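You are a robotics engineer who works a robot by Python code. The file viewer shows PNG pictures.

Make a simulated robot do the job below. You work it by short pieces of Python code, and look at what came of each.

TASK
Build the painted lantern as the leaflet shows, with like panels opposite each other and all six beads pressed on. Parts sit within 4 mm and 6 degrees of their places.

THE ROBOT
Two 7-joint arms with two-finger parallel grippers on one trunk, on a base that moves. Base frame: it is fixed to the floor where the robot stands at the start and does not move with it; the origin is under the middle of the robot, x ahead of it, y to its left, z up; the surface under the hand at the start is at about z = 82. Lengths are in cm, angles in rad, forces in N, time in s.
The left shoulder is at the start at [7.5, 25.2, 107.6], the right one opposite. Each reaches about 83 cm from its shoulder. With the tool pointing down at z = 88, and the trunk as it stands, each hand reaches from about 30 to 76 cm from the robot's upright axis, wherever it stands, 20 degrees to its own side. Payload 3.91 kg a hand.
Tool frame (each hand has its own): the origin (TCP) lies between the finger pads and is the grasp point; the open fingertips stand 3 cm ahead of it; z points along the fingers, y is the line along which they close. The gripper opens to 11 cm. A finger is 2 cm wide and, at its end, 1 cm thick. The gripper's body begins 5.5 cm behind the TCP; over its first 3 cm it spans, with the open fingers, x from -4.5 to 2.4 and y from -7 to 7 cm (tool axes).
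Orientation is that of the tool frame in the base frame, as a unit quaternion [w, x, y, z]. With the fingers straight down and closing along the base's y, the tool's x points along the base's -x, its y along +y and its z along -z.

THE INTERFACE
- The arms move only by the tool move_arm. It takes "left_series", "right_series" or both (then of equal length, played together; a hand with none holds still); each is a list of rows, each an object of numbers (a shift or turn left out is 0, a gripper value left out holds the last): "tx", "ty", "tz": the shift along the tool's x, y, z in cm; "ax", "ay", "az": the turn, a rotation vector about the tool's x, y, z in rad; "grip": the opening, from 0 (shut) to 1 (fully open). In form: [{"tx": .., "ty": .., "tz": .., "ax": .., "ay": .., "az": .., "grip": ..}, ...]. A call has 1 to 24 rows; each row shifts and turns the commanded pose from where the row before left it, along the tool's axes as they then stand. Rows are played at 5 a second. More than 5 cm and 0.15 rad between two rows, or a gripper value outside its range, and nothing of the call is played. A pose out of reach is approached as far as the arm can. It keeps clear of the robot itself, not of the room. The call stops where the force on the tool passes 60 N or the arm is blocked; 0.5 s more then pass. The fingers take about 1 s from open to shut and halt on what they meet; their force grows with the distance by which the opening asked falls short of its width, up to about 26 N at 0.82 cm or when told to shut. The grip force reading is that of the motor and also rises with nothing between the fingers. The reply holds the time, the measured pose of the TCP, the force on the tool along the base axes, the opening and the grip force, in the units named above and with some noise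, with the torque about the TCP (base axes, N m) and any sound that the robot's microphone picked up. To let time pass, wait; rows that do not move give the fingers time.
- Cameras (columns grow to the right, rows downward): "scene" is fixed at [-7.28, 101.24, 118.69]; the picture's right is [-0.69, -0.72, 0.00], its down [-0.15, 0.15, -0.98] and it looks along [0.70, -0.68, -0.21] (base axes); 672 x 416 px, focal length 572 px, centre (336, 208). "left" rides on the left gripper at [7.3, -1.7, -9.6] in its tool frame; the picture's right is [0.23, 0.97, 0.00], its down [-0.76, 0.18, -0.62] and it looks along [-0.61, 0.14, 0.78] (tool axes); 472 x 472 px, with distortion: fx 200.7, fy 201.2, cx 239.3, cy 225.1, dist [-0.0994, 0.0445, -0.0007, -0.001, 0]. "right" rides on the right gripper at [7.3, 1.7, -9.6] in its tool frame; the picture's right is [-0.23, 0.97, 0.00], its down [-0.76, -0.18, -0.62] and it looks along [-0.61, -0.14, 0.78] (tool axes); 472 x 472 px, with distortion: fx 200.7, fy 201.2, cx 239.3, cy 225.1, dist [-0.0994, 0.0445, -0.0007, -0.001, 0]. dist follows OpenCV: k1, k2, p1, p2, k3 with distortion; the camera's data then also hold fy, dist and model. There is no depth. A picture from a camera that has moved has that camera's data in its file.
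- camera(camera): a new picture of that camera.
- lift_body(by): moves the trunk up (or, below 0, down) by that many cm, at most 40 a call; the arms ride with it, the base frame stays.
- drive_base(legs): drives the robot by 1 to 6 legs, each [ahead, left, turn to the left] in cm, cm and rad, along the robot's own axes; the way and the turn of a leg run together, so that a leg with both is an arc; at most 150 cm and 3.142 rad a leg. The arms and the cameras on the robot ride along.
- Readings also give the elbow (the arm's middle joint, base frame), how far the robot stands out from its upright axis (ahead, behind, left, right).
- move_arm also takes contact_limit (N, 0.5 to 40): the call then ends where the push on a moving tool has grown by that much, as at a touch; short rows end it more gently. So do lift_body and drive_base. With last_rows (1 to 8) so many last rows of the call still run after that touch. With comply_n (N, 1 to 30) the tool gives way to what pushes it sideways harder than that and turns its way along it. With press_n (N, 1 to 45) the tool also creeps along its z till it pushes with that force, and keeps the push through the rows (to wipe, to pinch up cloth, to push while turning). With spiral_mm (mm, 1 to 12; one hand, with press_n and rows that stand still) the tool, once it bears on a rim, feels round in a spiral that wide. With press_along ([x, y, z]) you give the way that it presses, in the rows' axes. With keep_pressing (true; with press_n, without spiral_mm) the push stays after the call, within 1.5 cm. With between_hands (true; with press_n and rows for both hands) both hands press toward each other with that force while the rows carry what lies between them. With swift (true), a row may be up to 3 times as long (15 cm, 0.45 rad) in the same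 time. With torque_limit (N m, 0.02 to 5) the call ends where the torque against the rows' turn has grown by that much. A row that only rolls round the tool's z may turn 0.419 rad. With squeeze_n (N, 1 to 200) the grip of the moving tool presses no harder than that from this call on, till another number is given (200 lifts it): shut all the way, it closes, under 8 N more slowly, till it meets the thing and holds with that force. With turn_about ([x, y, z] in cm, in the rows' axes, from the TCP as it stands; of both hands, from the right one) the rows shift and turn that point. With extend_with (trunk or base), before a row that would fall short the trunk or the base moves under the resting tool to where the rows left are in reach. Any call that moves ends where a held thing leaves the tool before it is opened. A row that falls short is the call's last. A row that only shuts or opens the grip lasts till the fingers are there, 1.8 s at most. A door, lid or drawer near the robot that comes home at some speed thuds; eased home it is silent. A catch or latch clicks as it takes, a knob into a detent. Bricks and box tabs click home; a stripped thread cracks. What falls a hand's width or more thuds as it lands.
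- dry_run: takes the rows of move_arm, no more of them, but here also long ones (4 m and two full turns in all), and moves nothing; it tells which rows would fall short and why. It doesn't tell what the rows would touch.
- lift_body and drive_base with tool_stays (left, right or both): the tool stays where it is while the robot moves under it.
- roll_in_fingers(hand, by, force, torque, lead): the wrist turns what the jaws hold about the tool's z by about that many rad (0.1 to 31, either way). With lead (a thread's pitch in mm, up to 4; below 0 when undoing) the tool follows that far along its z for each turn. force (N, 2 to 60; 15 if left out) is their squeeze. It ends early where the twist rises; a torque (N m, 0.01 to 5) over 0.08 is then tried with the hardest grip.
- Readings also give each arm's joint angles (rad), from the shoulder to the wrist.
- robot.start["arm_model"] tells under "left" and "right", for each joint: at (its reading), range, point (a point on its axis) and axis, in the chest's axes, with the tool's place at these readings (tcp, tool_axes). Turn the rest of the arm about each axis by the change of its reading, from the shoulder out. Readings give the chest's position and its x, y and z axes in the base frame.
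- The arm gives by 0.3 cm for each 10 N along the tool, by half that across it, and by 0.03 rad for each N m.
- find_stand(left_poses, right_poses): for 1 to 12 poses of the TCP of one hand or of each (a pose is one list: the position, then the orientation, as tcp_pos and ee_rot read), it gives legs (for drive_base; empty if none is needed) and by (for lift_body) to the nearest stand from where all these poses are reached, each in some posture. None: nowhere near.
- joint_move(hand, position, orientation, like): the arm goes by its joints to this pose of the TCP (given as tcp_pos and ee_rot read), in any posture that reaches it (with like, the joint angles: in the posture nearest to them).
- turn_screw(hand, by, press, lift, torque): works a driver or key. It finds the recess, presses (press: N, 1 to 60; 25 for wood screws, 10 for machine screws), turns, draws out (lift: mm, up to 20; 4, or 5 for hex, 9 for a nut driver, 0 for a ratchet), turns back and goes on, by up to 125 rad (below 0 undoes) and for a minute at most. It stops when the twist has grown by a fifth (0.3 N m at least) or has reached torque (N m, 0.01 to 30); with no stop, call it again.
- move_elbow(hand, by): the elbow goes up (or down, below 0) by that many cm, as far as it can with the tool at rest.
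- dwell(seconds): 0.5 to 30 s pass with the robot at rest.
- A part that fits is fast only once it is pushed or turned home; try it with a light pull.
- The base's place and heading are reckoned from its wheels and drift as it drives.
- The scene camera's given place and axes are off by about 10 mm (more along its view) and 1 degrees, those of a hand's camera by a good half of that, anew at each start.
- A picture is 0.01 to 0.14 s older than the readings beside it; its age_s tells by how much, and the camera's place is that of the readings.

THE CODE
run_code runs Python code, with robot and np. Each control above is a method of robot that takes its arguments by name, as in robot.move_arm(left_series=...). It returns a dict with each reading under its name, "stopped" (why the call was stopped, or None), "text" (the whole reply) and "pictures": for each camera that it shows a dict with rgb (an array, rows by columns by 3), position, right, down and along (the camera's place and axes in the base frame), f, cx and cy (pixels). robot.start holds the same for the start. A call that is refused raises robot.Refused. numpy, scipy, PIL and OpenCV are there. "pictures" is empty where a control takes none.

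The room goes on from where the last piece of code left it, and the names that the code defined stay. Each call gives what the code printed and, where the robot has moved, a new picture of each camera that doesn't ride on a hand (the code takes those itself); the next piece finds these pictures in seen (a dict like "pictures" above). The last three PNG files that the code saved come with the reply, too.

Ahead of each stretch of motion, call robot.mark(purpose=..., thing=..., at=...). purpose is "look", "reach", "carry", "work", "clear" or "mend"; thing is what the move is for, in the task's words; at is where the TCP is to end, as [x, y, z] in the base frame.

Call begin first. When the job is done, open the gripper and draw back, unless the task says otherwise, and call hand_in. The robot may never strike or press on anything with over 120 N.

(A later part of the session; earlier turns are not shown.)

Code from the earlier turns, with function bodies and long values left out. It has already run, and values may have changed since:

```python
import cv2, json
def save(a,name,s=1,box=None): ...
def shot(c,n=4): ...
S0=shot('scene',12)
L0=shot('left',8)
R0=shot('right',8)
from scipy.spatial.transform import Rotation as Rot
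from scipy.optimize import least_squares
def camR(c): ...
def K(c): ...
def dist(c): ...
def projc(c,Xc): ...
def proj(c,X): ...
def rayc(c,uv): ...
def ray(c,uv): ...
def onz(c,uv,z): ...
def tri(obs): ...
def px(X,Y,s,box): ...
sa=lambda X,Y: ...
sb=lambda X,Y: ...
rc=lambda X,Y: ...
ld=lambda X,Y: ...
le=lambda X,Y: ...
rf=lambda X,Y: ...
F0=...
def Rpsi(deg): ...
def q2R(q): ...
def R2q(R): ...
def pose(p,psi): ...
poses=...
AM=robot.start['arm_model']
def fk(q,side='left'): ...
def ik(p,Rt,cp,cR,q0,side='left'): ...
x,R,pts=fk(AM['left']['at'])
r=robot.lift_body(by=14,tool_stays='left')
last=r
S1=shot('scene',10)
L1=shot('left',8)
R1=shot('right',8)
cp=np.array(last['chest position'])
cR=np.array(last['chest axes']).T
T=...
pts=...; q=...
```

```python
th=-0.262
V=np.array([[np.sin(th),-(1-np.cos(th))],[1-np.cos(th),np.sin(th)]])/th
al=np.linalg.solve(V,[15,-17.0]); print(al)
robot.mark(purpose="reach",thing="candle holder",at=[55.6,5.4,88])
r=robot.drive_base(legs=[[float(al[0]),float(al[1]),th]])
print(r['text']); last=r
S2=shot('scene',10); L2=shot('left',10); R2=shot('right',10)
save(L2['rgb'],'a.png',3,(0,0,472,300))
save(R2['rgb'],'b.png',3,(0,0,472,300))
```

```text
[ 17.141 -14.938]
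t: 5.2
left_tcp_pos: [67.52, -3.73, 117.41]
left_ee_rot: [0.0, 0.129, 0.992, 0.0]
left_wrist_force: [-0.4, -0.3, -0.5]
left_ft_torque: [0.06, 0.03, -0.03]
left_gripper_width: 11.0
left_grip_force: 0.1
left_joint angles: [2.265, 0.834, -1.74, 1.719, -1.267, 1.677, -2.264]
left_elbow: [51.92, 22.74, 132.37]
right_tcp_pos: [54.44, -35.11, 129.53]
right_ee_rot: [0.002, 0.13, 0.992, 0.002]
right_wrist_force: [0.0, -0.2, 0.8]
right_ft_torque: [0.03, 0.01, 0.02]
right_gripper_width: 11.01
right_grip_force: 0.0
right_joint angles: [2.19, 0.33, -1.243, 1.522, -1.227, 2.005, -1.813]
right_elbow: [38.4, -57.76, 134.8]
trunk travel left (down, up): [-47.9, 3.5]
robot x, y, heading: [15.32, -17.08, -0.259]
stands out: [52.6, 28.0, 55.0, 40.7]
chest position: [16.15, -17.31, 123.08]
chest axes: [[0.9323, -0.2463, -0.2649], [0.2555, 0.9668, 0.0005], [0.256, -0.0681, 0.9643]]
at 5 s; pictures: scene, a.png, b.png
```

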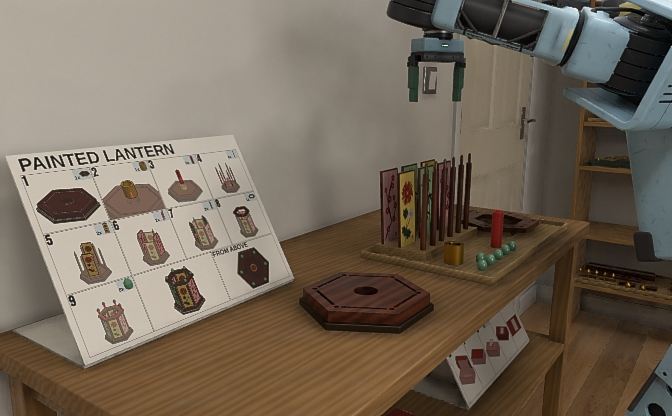

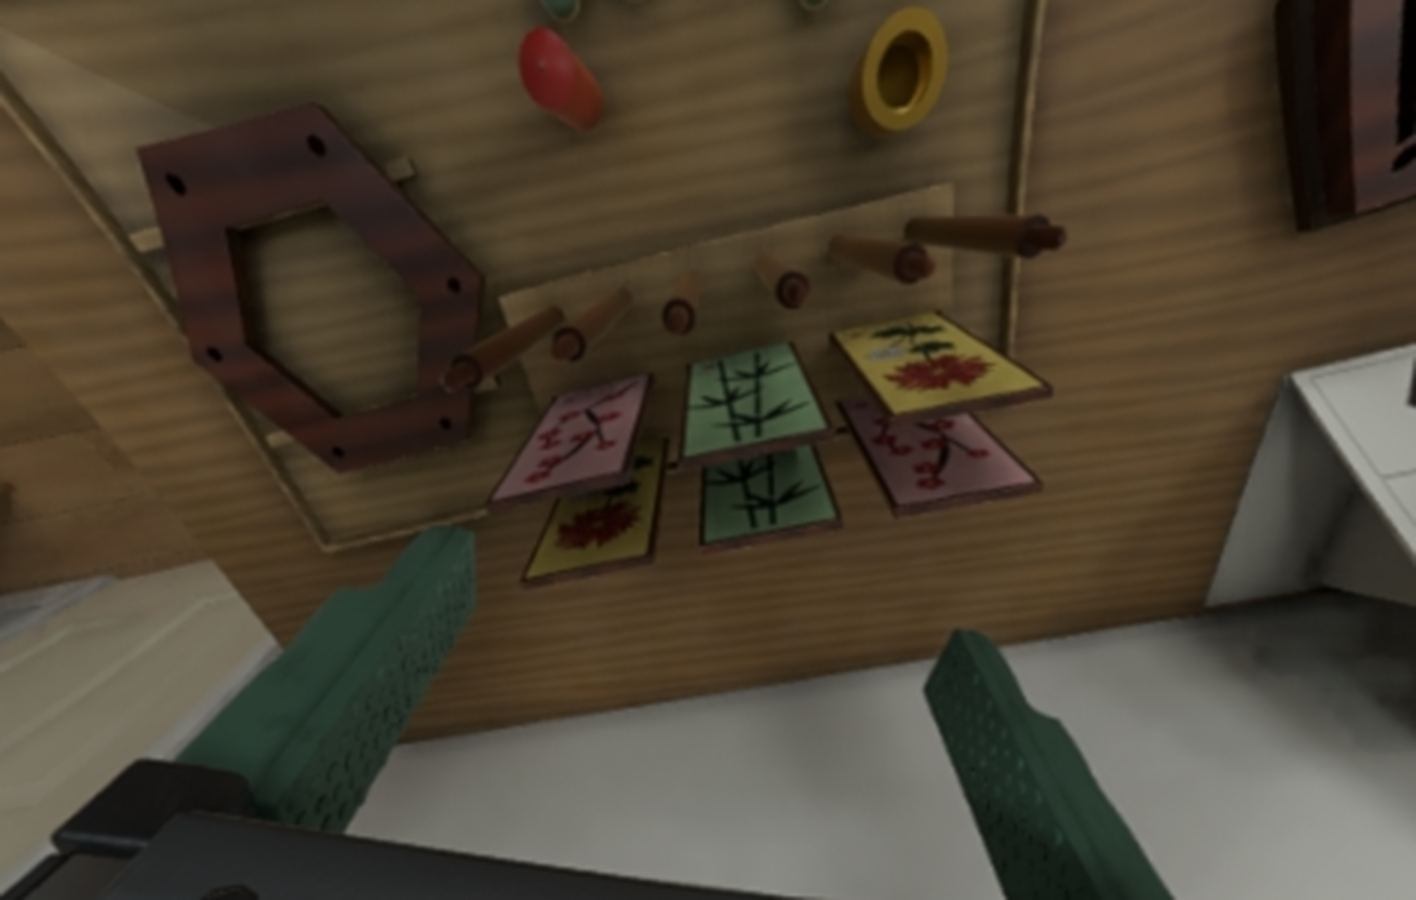

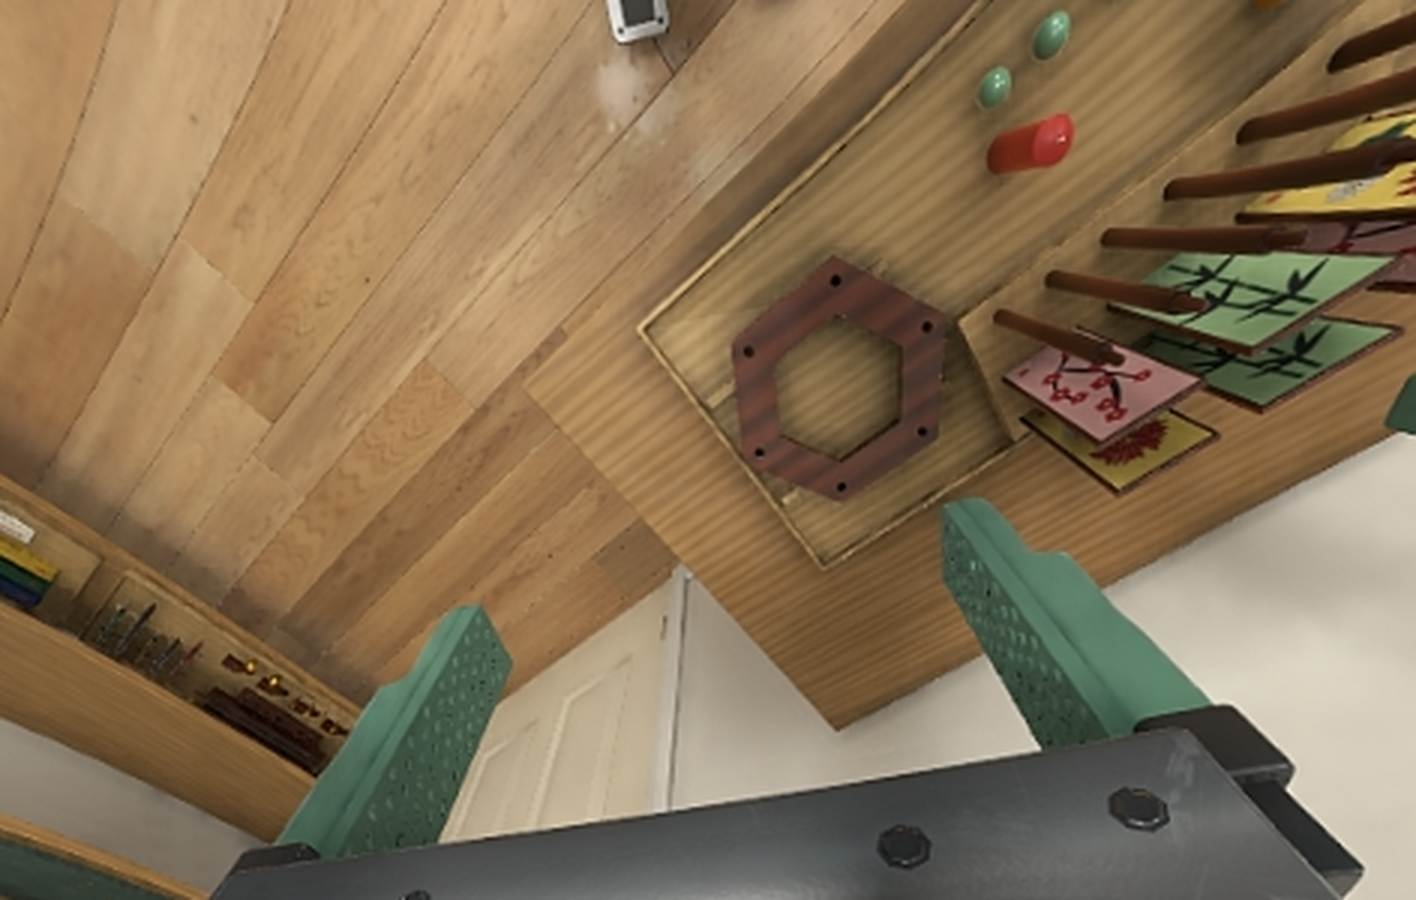

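```python
for i in range(5):
    p=robot.camera(camera='left')['pictures']['left']; print(p['position'],p['along']*100,p['right']*100)
save(L2['rgb'],'a.png',7,(140,50,365,205))
save(S2['rgb'],'b.png',14,(400,45,475,110))
im=np.concatenate([L2['rgb'][165:245,100:175],L2['rgb'][200:280,295:370]],1)
save(np.clip(im*1.6,0,255),'c.png',10)
```

```text
[ 60.06  -3.55 126.92] [ 62.28  -1.81 -78.22] [ 2.94 99.96  0.02]
[ 60.06  -3.55 126.92] [ 62.28  -1.81 -78.22] [ 2.94 99.96  0.02]
[ 60.06  -3.55 126.92] [ 62.28  -1.81 -78.22] [ 2.94 99.96  0.02]
[ 60.06  -3.55 126.92] [ 62.28  -1.81 -78.22] [ 2.94 99.96  0.02]
[ 60.06  -3.55 126.92] [ 62.28  -1.81 -78.22] [ 2.94 99.96  0.02]
at 5 s; pictures: a.png, b.png, c.png
```

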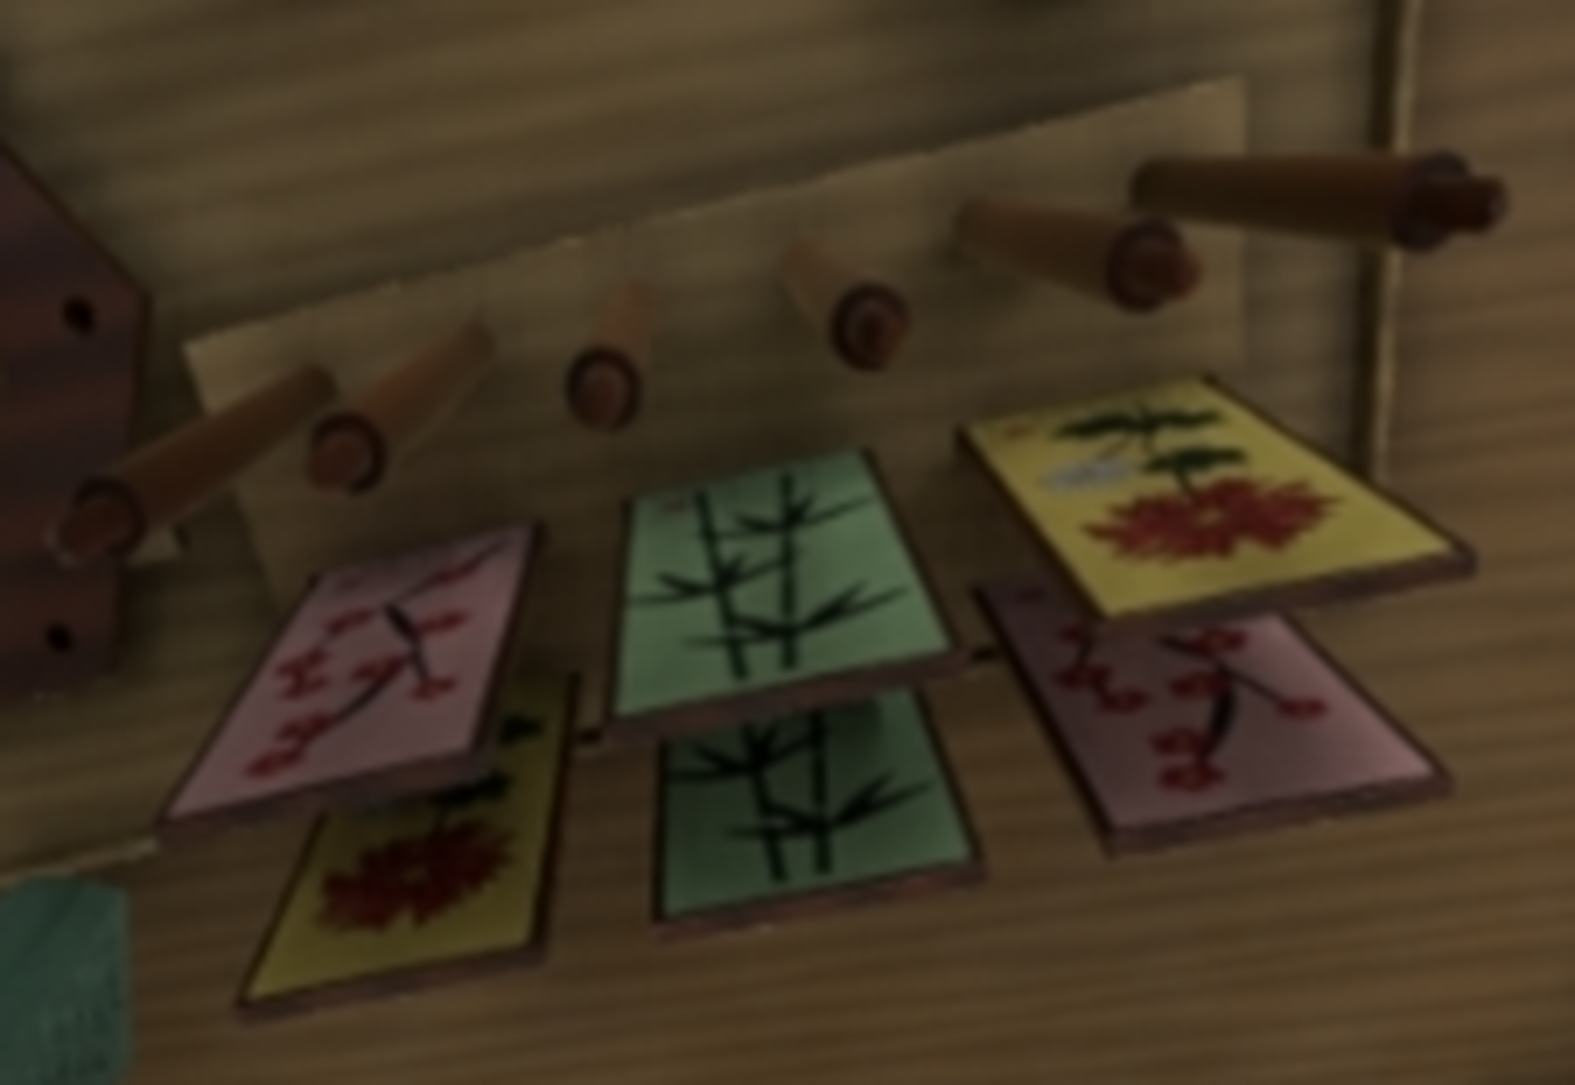

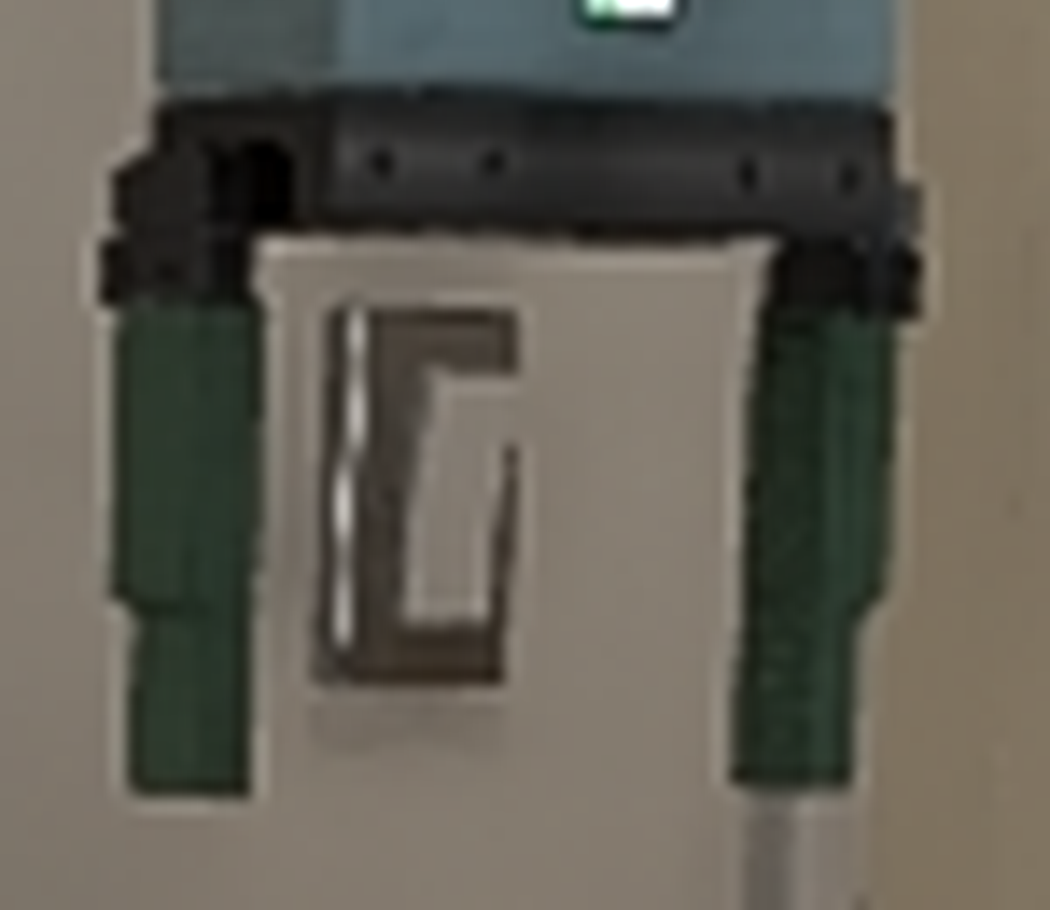

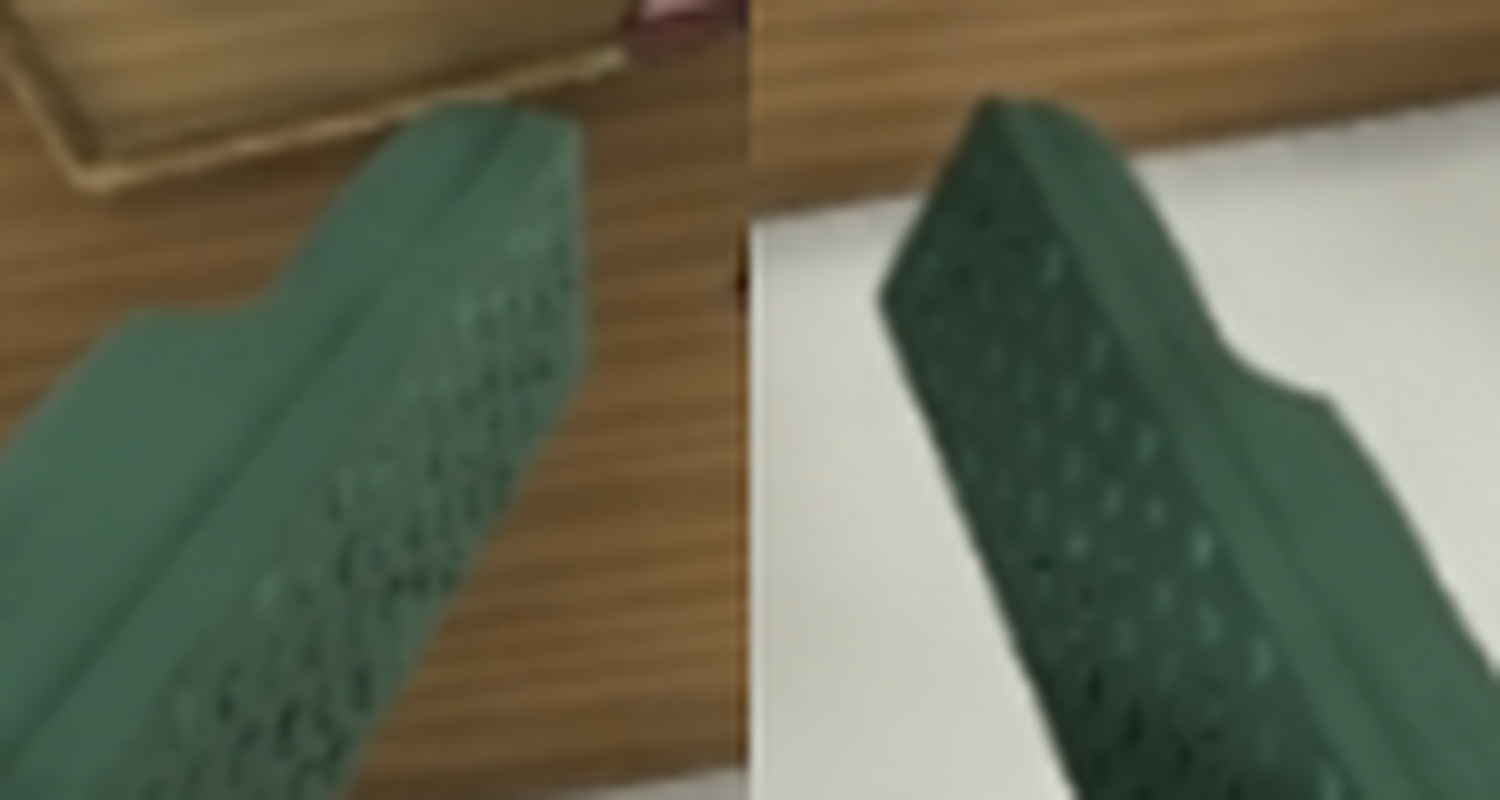

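```python
RD={'L0':([47.35,26.37,117.5],[0.001,0,1,-0.001]),'L1':([47.22,26.28,117.33],[0,0,1,-0.001]),'L2':(last['left_tcp_pos'],last['left_ee_rot']),
'R0':([42.56,-7.28,115.63],[0,.001,1,.001]),'R1':([42.58,-7.27,129.7],[0,.001,1,.001]),'R2':(last['right_tcp_pos'],last['right_ee_rot'])}
VW={'L0':L0,'L1':L1,'L2':L2,'R0':R0,'R1':R1,'R2':R2,'S0':S0,'S1':S1,'S2':S2}
for k,(p,q) in RD.items():
    R=q2R(q); c=VW[k]; print(k,c['position'],R.T@(c['position']-p),(R.T@camR(c)).T.ravel()*100)
# fingertips
FT={'fm_near':([1,-5.5,3],px(581,120,10,(100,165))),'fm_far':([-1,-5.5,3],px(590,378,10,(100,165))),
'fp_near':([1,5.5,3],px(985-750,92,10,(295,200))),'fp_far':([-1,5.5,3],px(877-750,297,10,(295,200)))}
R=q2R(RD['L2'][1])
for k,(X,uv) in FT.items(): print(k,proj(L2,R@X+RD['L2'][0]),uv)
print(robot.start['left_tcp_pos'],last['left_ee_rot'],last['left_joint angles'])
save(R2['rgb'],'a.png',6,(205,0,472,195))
save(np.clip(L2['rgb']*1.5,0,255),'b.png',7,(30,0,230,190))
```

```text
L0 [ 40.    24.54 127.18] [ 7.331 -1.849 -9.691] [ 22.663  97.398  -0.16  -76.229  17.635 -62.274 -60.626  14.236  78.242]
L1 [ 40.06  24.52 126.87] [ 7.16  -1.779 -9.536] [ 22.771  97.373  -0.224 -76.232  17.685 -62.258 -60.582  14.347  78.256]
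L2 [ 60.06  -3.55 126.92] [ 7.258 -1.734 -9.51 ] [ 22.729  97.383  -0.019 -76.174  17.767 -62.304 -60.671  14.175  78.219]
R0 [ 35.38  -5.77 125.3 ] [ 7.183  1.515 -9.667] [-22.723  97.384   0.086 -76.116 -17.705 -62.393 -60.746 -14.244  78.148]
R1 [ 35.28  -5.74 139.06] [ 7.303  1.534 -9.357] [-22.564  97.421   0.061 -76.166 -17.602 -62.361 -60.742 -14.118  78.173]
R2 [ 47.8 -31.6 139.2] [ 7.287  1.724 -9.688] [-22.671  97.396   0.187 -76.234 -17.625 -62.271 -60.616 -14.26   78.245]
fm_near [162.457 169.181] [157.6 176.5]
fm_far [162.376 194.879] [158.5 202.3]
fp_near [315.282 201.454] [318.  208.7]
fp_far [304.102 222.334] [307.2 229.2]
[47.35, 26.37, 117.5] [0.0, 0.129, 0.992, 0.0] [2.265, 0.834, -1.74, 1.719, -1.267, 1.677, -2.264]
at 5 s; pictures: a.png, b.png
```

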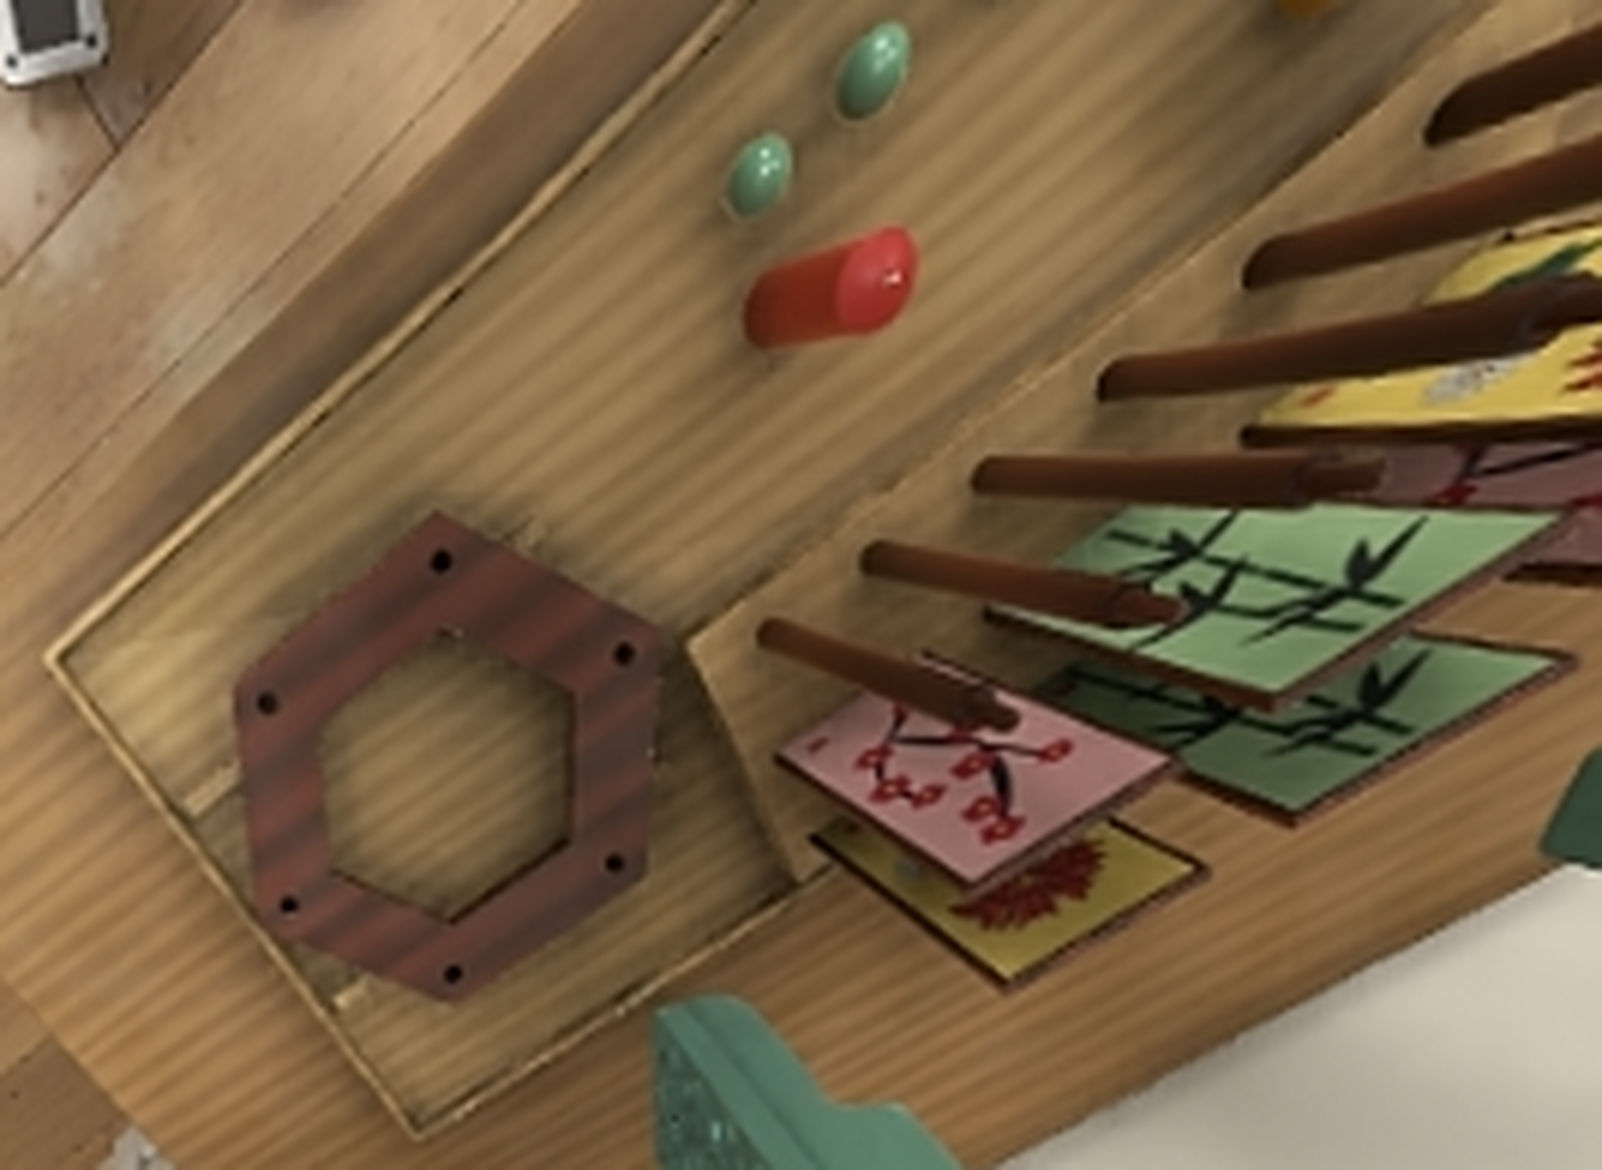

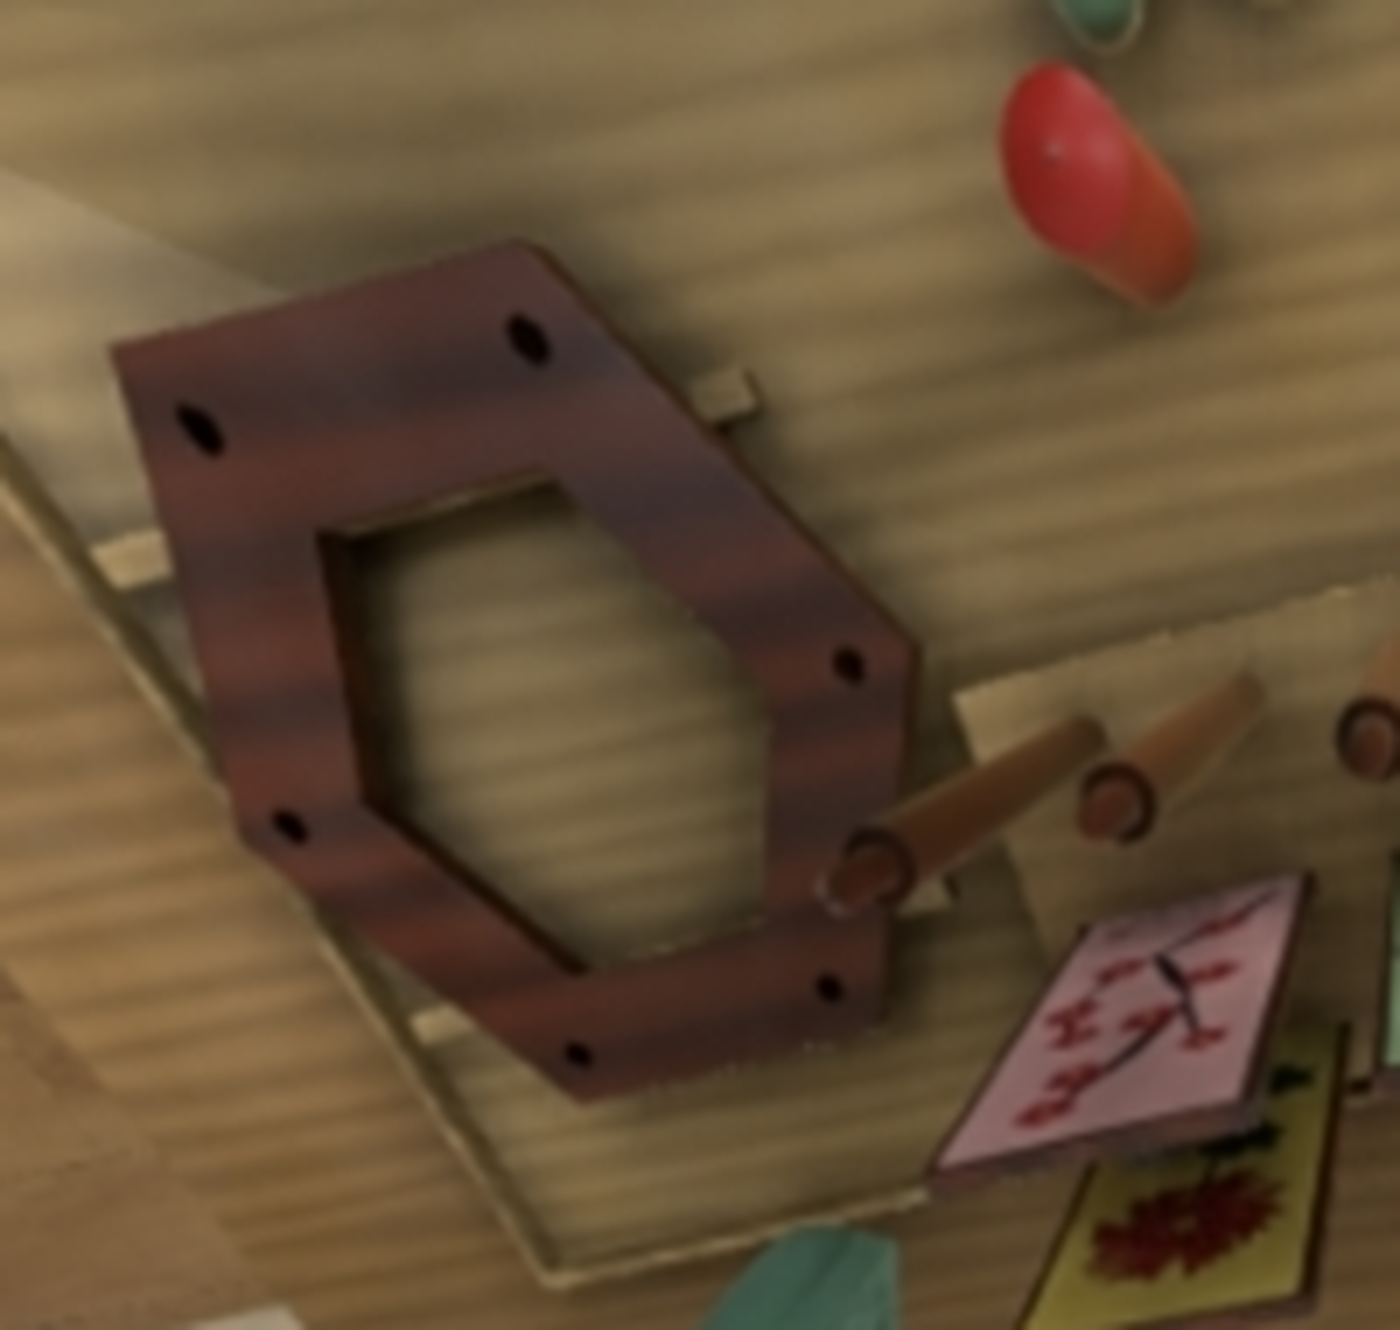

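```python
def mount(side):
    s=1 if side=='left' else -1; a=np.radians(13.12); t=np.radians(38.54)
    right=np.array([s*np.sin(a),np.cos(a),0]); along=np.array([-np.sin(t)*np.cos(a),s*np.sin(t)*np.sin(a),np.cos(t)])
    return np.array([7.265,-s*1.693,-9.58]),np.array([right,np.cross(along,right),along]).T
def toolpose(c):
    pm,Rm=mount(c['name']); R=camR(c)@Rm.T; return c['position']-R@pm,R
from scipy.ndimage import map_coordinates, gaussian_filter
def darkblob(c,uv,rad=3.0,ch=0):
    g=c['rgb'][...,ch]; uv=np.array(uv,float)
    d=np.arange(-rad,rad+.01,0.2); X,Y=np.meshgrid(d,d); m=(X**2+Y**2<=rad**2)
    for it in range(4):
        v=map_coordinates(g,[Y+uv[1],X+uv[0]],order=1)
        lo_=v[m].min(); hi_=np.percentile(v[m],85); w=np.clip(lo_+0.55*(hi_-lo_)-v,0,None)*m
        uv=uv+[(w*X).sum()/w.sum(),(w*Y).sum()/w.sum()]
    return uv
OBS=[]  # view, point, uv, sigma
def add(v,n,uv,s=0.4):
    global OBS
    OBS=[o for o in OBS if not(o[0]==v and o[1]==n)]; OBS.append((v,n,np.array(uv,float),s))
nm={id(L0):'L0',id(R0):'R0',id(S0):'S0'}
for k,o in F0.items():
    for c,uv in o:
        if k in('candletop','rh4') : continue
        s=0.25 if k[0] in 'h' or k[:2]=='rh' else 0.4 if k[0]=='b' else 0.6
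        if k[0]=='p': s=1.0
        add(nm[id(c)],k,uv,s)
add('R0','rh3',rc(612,913),.25); add('R0','rh4',rc(459,961),.25); add('S0','rh4',sa(857,505),.5); add('S0','rh5',sa(1085,514),.5); add('S0','rh6',sa(1243,563),.5)
r1=lambda X,Y:px(X,Y,5,(130,50)); r2=lambda X,Y:px(X,Y,6,(205,0)); l2=lambda X,Y:px(X,Y,7,(30,0)); l2a=lambda X,Y:px(X,Y,7,(140,50)); f3=lambda X,Y:px(X,Y,3,(0,0))
for n,uv in dict(rh1=(295,626),rh2=(417,704),rh3=(412,818),rh4=(302,857),rh5=(189,795),rh6=(176,678),hA=(1344,162),hF=(1241,368),hE=(1322,472),hD=(1497,407),hB=(1585,48),hO=(1427,292),b1=(807,351),b2=(727,386),b3=(645,418),b4=(567,451),b5=(505,477),b6=(737,423),holdertop=(832,493)).items(): add('R1',n,r1(*uv),.3)
for n,uv in dict(tray1=(910,213),tray2=(32,614),tray4=(283,938),rack1=(895,540),rack2=(460,703),leaf=(1308,613)).items(): add('R1',n,r1(*uv),.6)
for n,uv in dict(rh1=(441,561),rh2=(624,654),rh3=(615,863),rh4=(453,973),rh5=(289,905),rh6=(267,703),b5=(759,175),b4=(873,71)).items(): add('R2',n,r2(*uv),.3)
for n,uv in dict(tray2=(50,655),tray4=(418,1135),rack2=(688,640)).items(): add('R2',n,r2(*uv),.6)
for n,uv in dict(rh1=(528,339),rh2=(849,665),rh3=(829,988),rh4=(578,1054),rh5=(290,827),rh6=(201,429)).items(): add('L2',n,l2(*uv),.25)
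add('L2','tray4',l2(553,1282),.6); add('L2','rack2',l2(952,694),.5); add('L2','rack1',l2a(1246,76),.5); add('L2','holdertop',f3(904,70),.6); add('L2','leaf',f3(1290,374),.6)
add('L0','leaf',px(507,433,2,(0,0)),.6); add('R0','leaf',px(847,390,2,(0,0)),.6); add('S0','leaf',px(1233,1143,8,(140,135)),.6)
# painted-face top corners (l = +y end, r = -y end); panels 1..3 front, 4..6 back
for n,uv in dict(P1l=(1462,548),P1r=(1105,619),P2l=(953,650),P2r=(612,720),P3l=(473,750),P3r=(165,818),P4l=(1438,773),P4r=(1113,830),P5l=(976,858),P5r=(662,917),P6l=(533,942),P6r=(243,1002)).items(): add('L2',n,l2a(*uv),.5)
for n,uv in dict(P2l=(1565,514),P2r=(1277,695),P3l=(1172,759),P3r=(970,880),P5l=(1565,658),P5r=(1295,812),P6l=(1200,868),P6r=(1008,979)).items(): add('R2',n,r2(*uv),.5)
for n,uv in dict(P1r=(867,840),P2l=(808,864),P2r=(692,899),P3l=(636,915),P3r=(526,952),P4r=(884,903),P5l=(829,922),P5r=(713,953),P6l=(663,971),P6r=(555,1003)).items(): add('R1',n,r1(*uv),.5)
for n,uv in dict(P2l=(519,1255),P2r=(275,1243),P3l=(160,1238),P5r=(362,1361),P6l=(260,1355)).items(): add('L0',n,le(*uv),.6)
# tool-fixed points: (view, pose view, point, uv, sigma)
TOBS=[('L2','L2',k,uv,0.5) for k,(X,uv) in FT.items()]
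s1=lambda X,Y:px(X,Y,8,(380,0)); s2=lambda X,Y:px(X,Y,14,(400,45))
TOBS+=[('S1','L1','fp_near',s1(255,877),.4),('S1','L1','fm_far',s1(513,861),.4),('S2','L2','fp_near',s2(250,798),.4),('S2','L2','fm_far',s2(732,786),.4)]
PRE={'L0','L1','R0','R1'}
from scipy.sparse import lil_matrix
CAL={'left':np.zeros(6),'right':np.zeros(6),'scene':np.zeros(6),'pre':np.zeros(3),'tip':np.array([1.,5.5,3.])}
PT={}; VE={}
def rv(v): return cv2.Rodrigues(np.asarray(v,float))[0]
def truetool(v,C=None,E=None):
    C=C or CAL; E=VE if E is None else E
    c=VW[v]
    if 'tp' not in c: c['tp']=toolpose(c)
    p,R=c['tp']
    if v in E: p=p+E[v][:3]; R=rv(E[v][3:]/100)@R
    if v in PRE:
        Rz=rv([0,0,C['pre'][2]/100]); p=Rz@p+[C['pre'][0],C['pre'][1],0]; R=Rz@R
    return p,R
MT={s:mount(s) for s in('left','right')}
SR=camR(S0)
def campose(v,C=None,E=None):
    C=C or CAL; c=VW[v]; d=C[c['name']]
    if c['name']=='scene': return c['position']+d[:3],SR@rv(d[3:]/100)
    p,R=truetool(v,C,E); pm,Rm=MT[c['name']]
    return p+R@(pm+d[:3]),R@Rm@rv(d[3:]/100)
def cam(v):
    p,R=campose(v); c=dict(VW[v]); c['position']=p; c['right'],c['down'],c['along']=R.T; return c
def tippt(k,t): return np.array([t[0]*(1 if 'near' in k else -1),t[1]*(1 if 'fp' in k else -1),t[2]])
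def BA(verbose=True,sp=0.04,sr=0.15):
    names=sorted({o[1] for o in OBS}); names=[n for n in names if sum(o[1]==n for o in OBS)>1]
    for n in names:
        if n not in PT: PT[n]=tri([(cam(o[0]),o[2]) for o in OBS if o[1]==n])[0]
    views=sorted(({o[0] for o in OBS}|{o[1] for o in TOBS})); hv=[v for v in views if VW[v]['name']!='scene']
    x0=np.r_[CAL['left'],CAL['right'],CAL['scene'],CAL['pre'],CAL['tip'],np.concatenate([VE.get(v,np.zeros(6)) for v in hv]),np.concatenate([PT[n] for n in names])]
    ix={n:i for i,n in enumerate(names)}; G={}
    for v in views:
        o=[o for o in OBS if o[0]==v and o[1] in ix]
        if o: G[v]=([ix[a[1]] for a in o],np.array([a[2] for a in o]),np.array([a[3] for a in o])[:,None])
    def un(x):
        C={'left':x[:6],'right':x[6:12],'scene':x[12:18],'pre':x[18:21],'tip':x[21:24]}
        E={v:x[24+6*i:30+6*i] for i,v in enumerate(hv)}
        return C,E,x[24+6*len(hv):].reshape(-1,3)
    def f(x):
        C,E,X=un(x); r=[]
        for v,(i,uv,s) in G.items():
            p,R=campose(v,C,E); r.append(((projc(VW[v],(X[i]-p)@R)-uv)/s).ravel())
        for v,pv,k,uv,s in TOBS:
            p,R=campose(v,C,E); tp,tR=truetool(pv,C,E); r.append((projc(VW[v],(tp+tR@(tippt(k,C['tip']) if isinstance(k,str) else k(C['tip']))-p)@R)-uv)/s)
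        r+=[C['left']/[.5,.5,.5,1,1,1],C['right']/[.5,.5,.5,1,1,1],C['scene']/[1.5,1.5,1.5,2,2,2],C['pre']/[.4,.4,.7],(C['tip']-[1,5.5,3])/[.05,.05,.15]]
        r+=[E[v]/([sp]*3+[sr]*3) for v in hv]
        for grp in(['hA','hB','hC','hD','hE','hF','hO'],['rh%d'%i for i in range(1,7)],['b%d'%i for i in range(1,7)]):
            z=X[[ix[g] for g in grp],2]; r.append((z-z.mean())/0.01)
        for grp in(['hA','hF','hE','hD','hC','hB'],['rh%d'%i for i in range(6,0,-1)]):
            Z=X[[ix[g] for g in grp]]; w=Z[:,0]+1j*Z[:,1]; w=(w-w.mean())*np.exp(-1j*np.pi/3*np.arange(6)); w=(w-w.mean())/0.01; r+=[w.real,w.imag]
        return np.concatenate(r)
    s=least_squares(f,x0,method='lm')
    s=least_squares(f,s.x,loss='soft_l1',f_scale=2,max_nfev=8)
    C,E,X=un(s.x); CAL.update(C); VE.update(E); PT.update({n:X[i] for n,i in ix.items()})
    sd=np.sqrt(np.diag(np.linalg.inv(s.jac.T@s.jac)))
    print('cost',round(2*s.cost),'dof',len(s.fun)-len(s.x))
    Cs,_,Xs=un(sd)
    for k in C: print(k,C[k],'+-',Cs[k])
    for o in OBS:
        if o[1] in ix:
            e=proj(cam(o[0]),PT[o[1]])-o[2]
            if np.abs(e).max()>2.7*o[3]: print('  res',o[0],o[1],e)
    if verbose:
        for v in hv: print(v,E[v])
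        for n in names: print(n,PT[n].round(2),Xs[ix[n]].round(2),end=' | ')
import time; t0=time.time(); BA(); print(time.time()-t0)
```

```text
cost 75 dof 239
left [ 0.059  0.046  0.759  0.507 -0.459  0.513] +- [0.059 0.048 0.158 0.26  0.271 0.234]
right [-0.109  0.411  0.082  0.191 -0.033  0.291] +- [0.156 0.174 0.182 0.239 0.279 0.271]
scene [-0.868 -0.326 -0.409 -0.609  0.96  -0.577] +- [0.52  0.499 0.226 0.166 0.341 0.217]
pre [-0.156 -0.166  0.756] +- [0.139 0.182 0.19 ]
tip [0.968 5.539 2.933] +- [0.019 0.034 0.145]
L0 [ 0.001 -0.002 -0.034  0.108 -0.012  0.05 ]
L1 [-0.008 -0.006  0.014  0.01   0.005 -0.015]
L2 [ 0.008  0.004  0.019 -0.118  0.043 -0.046]
R0 [-0.015  0.013 -0.003 -0.006  0.043  0.092]
R1 [ 0.021 -0.007  0.012  0.048 -0.11  -0.116]
R2 [-0.005 -0.002 -0.01  -0.022  0.074  0.012]
P1r [67.05  3.67 99.63] [0.14 0.12 0.37] | P2l [ 67.45   0.82 100.01] [0.08 0.07 0.2 ] | P2r [68.55 -5.36 99.97] [0.09 0.07 0.2 ] | P3l [69.05 -8.13 99.89] [0.09 0.07 0.2 ] | P3r [ 70.04 -14.36  99.96] [0.11 0.09 0.23] | P4r [ 70.97   4.26 100.04] [0.21 0.14 0.42] | P5l [ 71.45   1.51 100.17] [0.11 0.1  0.23] | P5r [72.6  -4.68 99.97] [0.1  0.07 0.2 ] | P6l [73.1  -7.39 99.95] [0.1  0.08 0.2 ] | P6r [ 74.07 -13.67 100.13] [0.13 0.09 0.23] | b1 [47.94  5.55 83.7 ] [0.13 0.11 0.22] | b2 [48.69  1.27 83.7 ] [0.12 0.1  0.22] | b3 [49.44 -3.09 83.7 ] [0.12 0.1  0.22] | b4 [50.17 -7.41 83.7 ] [0.11 0.09 0.22] | b5 [ 50.7  -11.02  83.7 ] [0.12 0.1  0.22] | b6 [50.73  1.6  83.7 ] [0.12 0.1  0.22] | hA [44.89 29.98 85.1 ] [0.17 0.17 0.21] | hB [43.44 38.29 85.1 ] [0.19 0.2  0.21] | hC [49.91 43.7  85.1 ] [0.19 0.21 0.21] | hD [57.84 40.81 85.1 ] [0.17 0.2  0.21] | hE [59.29 32.49 85.1 ] [0.15 0.17 0.21] | hF [52.82 27.08 85.1 ] [0.14 0.15 0.21] | hO [51.32 35.43 85.1 ] [0.17 0.18 0.21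] | holdertop [54.45  5.65 86.64] [0.11 0.09 0.21] | leaf [69.39 35.44 82.62] [0.16 0.2  0.24] | p2top [ 61.5    3.41 102.61] [0.18 0.14 0.22] | p3top [ 62.43  -1.18 102.44] [0.32 0.35 0.31] | p4top [ 63.08  -5.47 102.47] [0.35 0.41 0.32] | rack1 [58.58  9.56 84.4 ] [0.11 0.11 0.23] | rack2 [ 63.18 -16.99  84.54] [0.12 0.11 0.24] | rh1 [ 55.92 -24.89  84.73] [0.12 0.12 0.22] | rh2 [ 62.39 -19.49  84.74] [0.11 0.1  0.22] | rh3 [ 70.3  -22.4   84.73] [0.11 0.11 0.22] | rh4 [ 71.74 -30.71  84.73] [0.13 0.13 0.22] | rh5 [ 65.27 -36.1   84.73] [0.14 0.15 0.22] | rh6 [ 57.36 -33.2   84.73] [0.14 0.14 0.22] | tray1 [42.77 10.93 83.49] [0.15 0.14 0.24] | tray2 [ 51.69 -40.3   83.67] [0.18 0.22 0.28] | tray3 [70.6  15.64 83.41] [0.22 0.2  0.27] | tray4 [ 79.5  -35.54  83.58] [0.25 0.24 0.4 ] | 1.9351093769073486
at 5 s; pictures: none, as the robot has not moved
```

```python
from scipy.spatial.transform import Slerp
def here():
    c=robot.camera(camera='left')['pictures']['left']; c['name']='left'; return toolpose(c)
def psi_of(R): return np.degrees(np.arctan2(R[1,1],R[0,1]))-90
def tilt_of(R): return np.degrees(-R[:2,2])
GRIP=[1.0]
def smooth_path(P,rad):
    P=[np.array(p,float) for p in P]; out=[P[0]]
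    for i in range(1,len(P)-1):
        a=P[i-1]-P[i]; b=P[i+1]-P[i]; r_=rad[i-1] if hasattr(rad,'__len__') else rad
        la=np.linalg.norm(a); lb=np.linalg.norm(b)
        ra=min(r_,la*(0.999 if i==1 else .499)); rb=min(r_,lb*(0.999 if i==len(P)-2 else .499))
        A=P[i]+a/la*ra; B=P[i]+b/lb*rb
        for t in np.linspace(0,1,15): out.append((1-t)**2*A+2*t*(1-t)*P[i]+t*t*B)
    out.append(P[-1]); out=np.array(out)
    return out,np.r_[0,np.cumsum(np.linalg.norm(np.diff(out,axis=0),axis=1))]
def plan(way,Rt=None,width=None,step=4.2,rad=5,rot=(0,1),gr=(0,1),start=None,nmin=2):
    p0,R0_=start or here()
    if Rt is None: Rt=R0_
    elif np.isscalar(Rt): Rt=Rpsi(Rt)
    P,s=smooth_path([p0]+list(way),rad); Ltot=s[-1]
    w=Rot.from_matrix(Rt@R0_.T).as_rotvec()
    for n in range(nmin,60):
        v=np.minimum(np.minimum(np.arange(1,n+1),np.arange(n,0,-1))/3.5,1); u=np.cumsum(v)/v.sum()
        fr=np.clip((u-rot[0])/(rot[1]-rot[0]),0,1)
        if np.diff(np.r_[0,u]).max()*Ltot<=step and np.diff(np.r_[0,fr]).max()*np.linalg.norm(w)<=0.145: break
    rows=[];p,R=p0,R0_;g0=GRIP[0];tr=[]
    for ui,fi in zip(u,fr):
        pn=np.array([np.interp(ui*Ltot,s,P[:,k]) for k in range(3)]); Rn=rv(w*fi)@R0_
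        d=R.T@(pn-p); a=Rot.from_matrix(R.T@Rn).as_rotvec()
        row=dict(zip(['tx','ty','tz','ax','ay','az'],[float(x) for x in np.r_[d,a]]))
        if width is not None: row['grip']=float(g0+(width/11-g0)*np.clip((ui-gr[0])/(gr[1]-gr[0]),0,1))
        rows.append(row); p,R=pn,Rn; tr.append(pn)
    plan.tr=np.array(tr)
    return rows
def show(r):
    p,R=here()
    known=set(robot.start.keys())
    print('t',r.get('t'),'stop:',r['stopped'],'| p',p.round(2),'psi %.2f'%psi_of(R),'tilt',tilt_of(R).round(2),'| F',r['left_wrist_force'],'T',r['left_ft_torque'],'w',r['left_gripper_width'],'gf',r['left_grip_force'],{k:v for k,v in r.items() if k not in known})
def run(rows,**kw):
    global last
    for i in range(0,len(rows),24):
        last=robot.move_arm(left_series=rows[i:i+24],**kw)
        for row in rows[i:i+24]:
            if 'grip' in row: GRIP[0]=row['grip']
        if last['stopped']: break
    show(last); return last
def go(way,Rt=None,check=True,kw={},**k):
    rows=plan(way,Rt,**k)
    if check:
        t=robot.dry_run(left_series=rows[:24])['text']
        if 'every row is in reach' not in t: raise RuntimeError(t)
    return run(rows,**kw)
def arm(): print('q',last['left_joint angles'],'elbow',last['left_elbow'],'chest',last['chest position'])
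NV=[2]
def snap(n=6,scene=True):
    NV[0]+=1; k=NV[0]; VW['L%d'%k]=shot('left',n)
    if scene: VW['S%d'%k]=shot('scene',n)
    print('view',k); return 'L%d'%k,'S%d'%k
robot.mark(purpose="reach",thing="candle holder",at=[54.45,5.65,88.1])
go([[54.3,5.6,108],[54.45,5.65,94]],10,width=6.2,rad=8); arm()
l,s=snap()
save(VW[l]['rgb'],'a.png',3,(0,0,472,300))
```

```text
t 7.9 stop: None | p [54.28  5.72 94.05] psi 9.89 tilt [ 0.15 -0.12] | F [0.6, -1.3, 0.0] T [0.04, -0.03, -0.01] w 6.11 gf 0.0 {"left joints allow a turn about the tool's z of": [1.396, -4.538]}
q [1.936, 1.272, -2.033, 2.313, -1.803, 1.285, -1.644] elbow [44.24, 33.34, 122.5] chest [16.15, -17.3, 123.05]
view 3
at 8 s; pictures: scene, a.png
```

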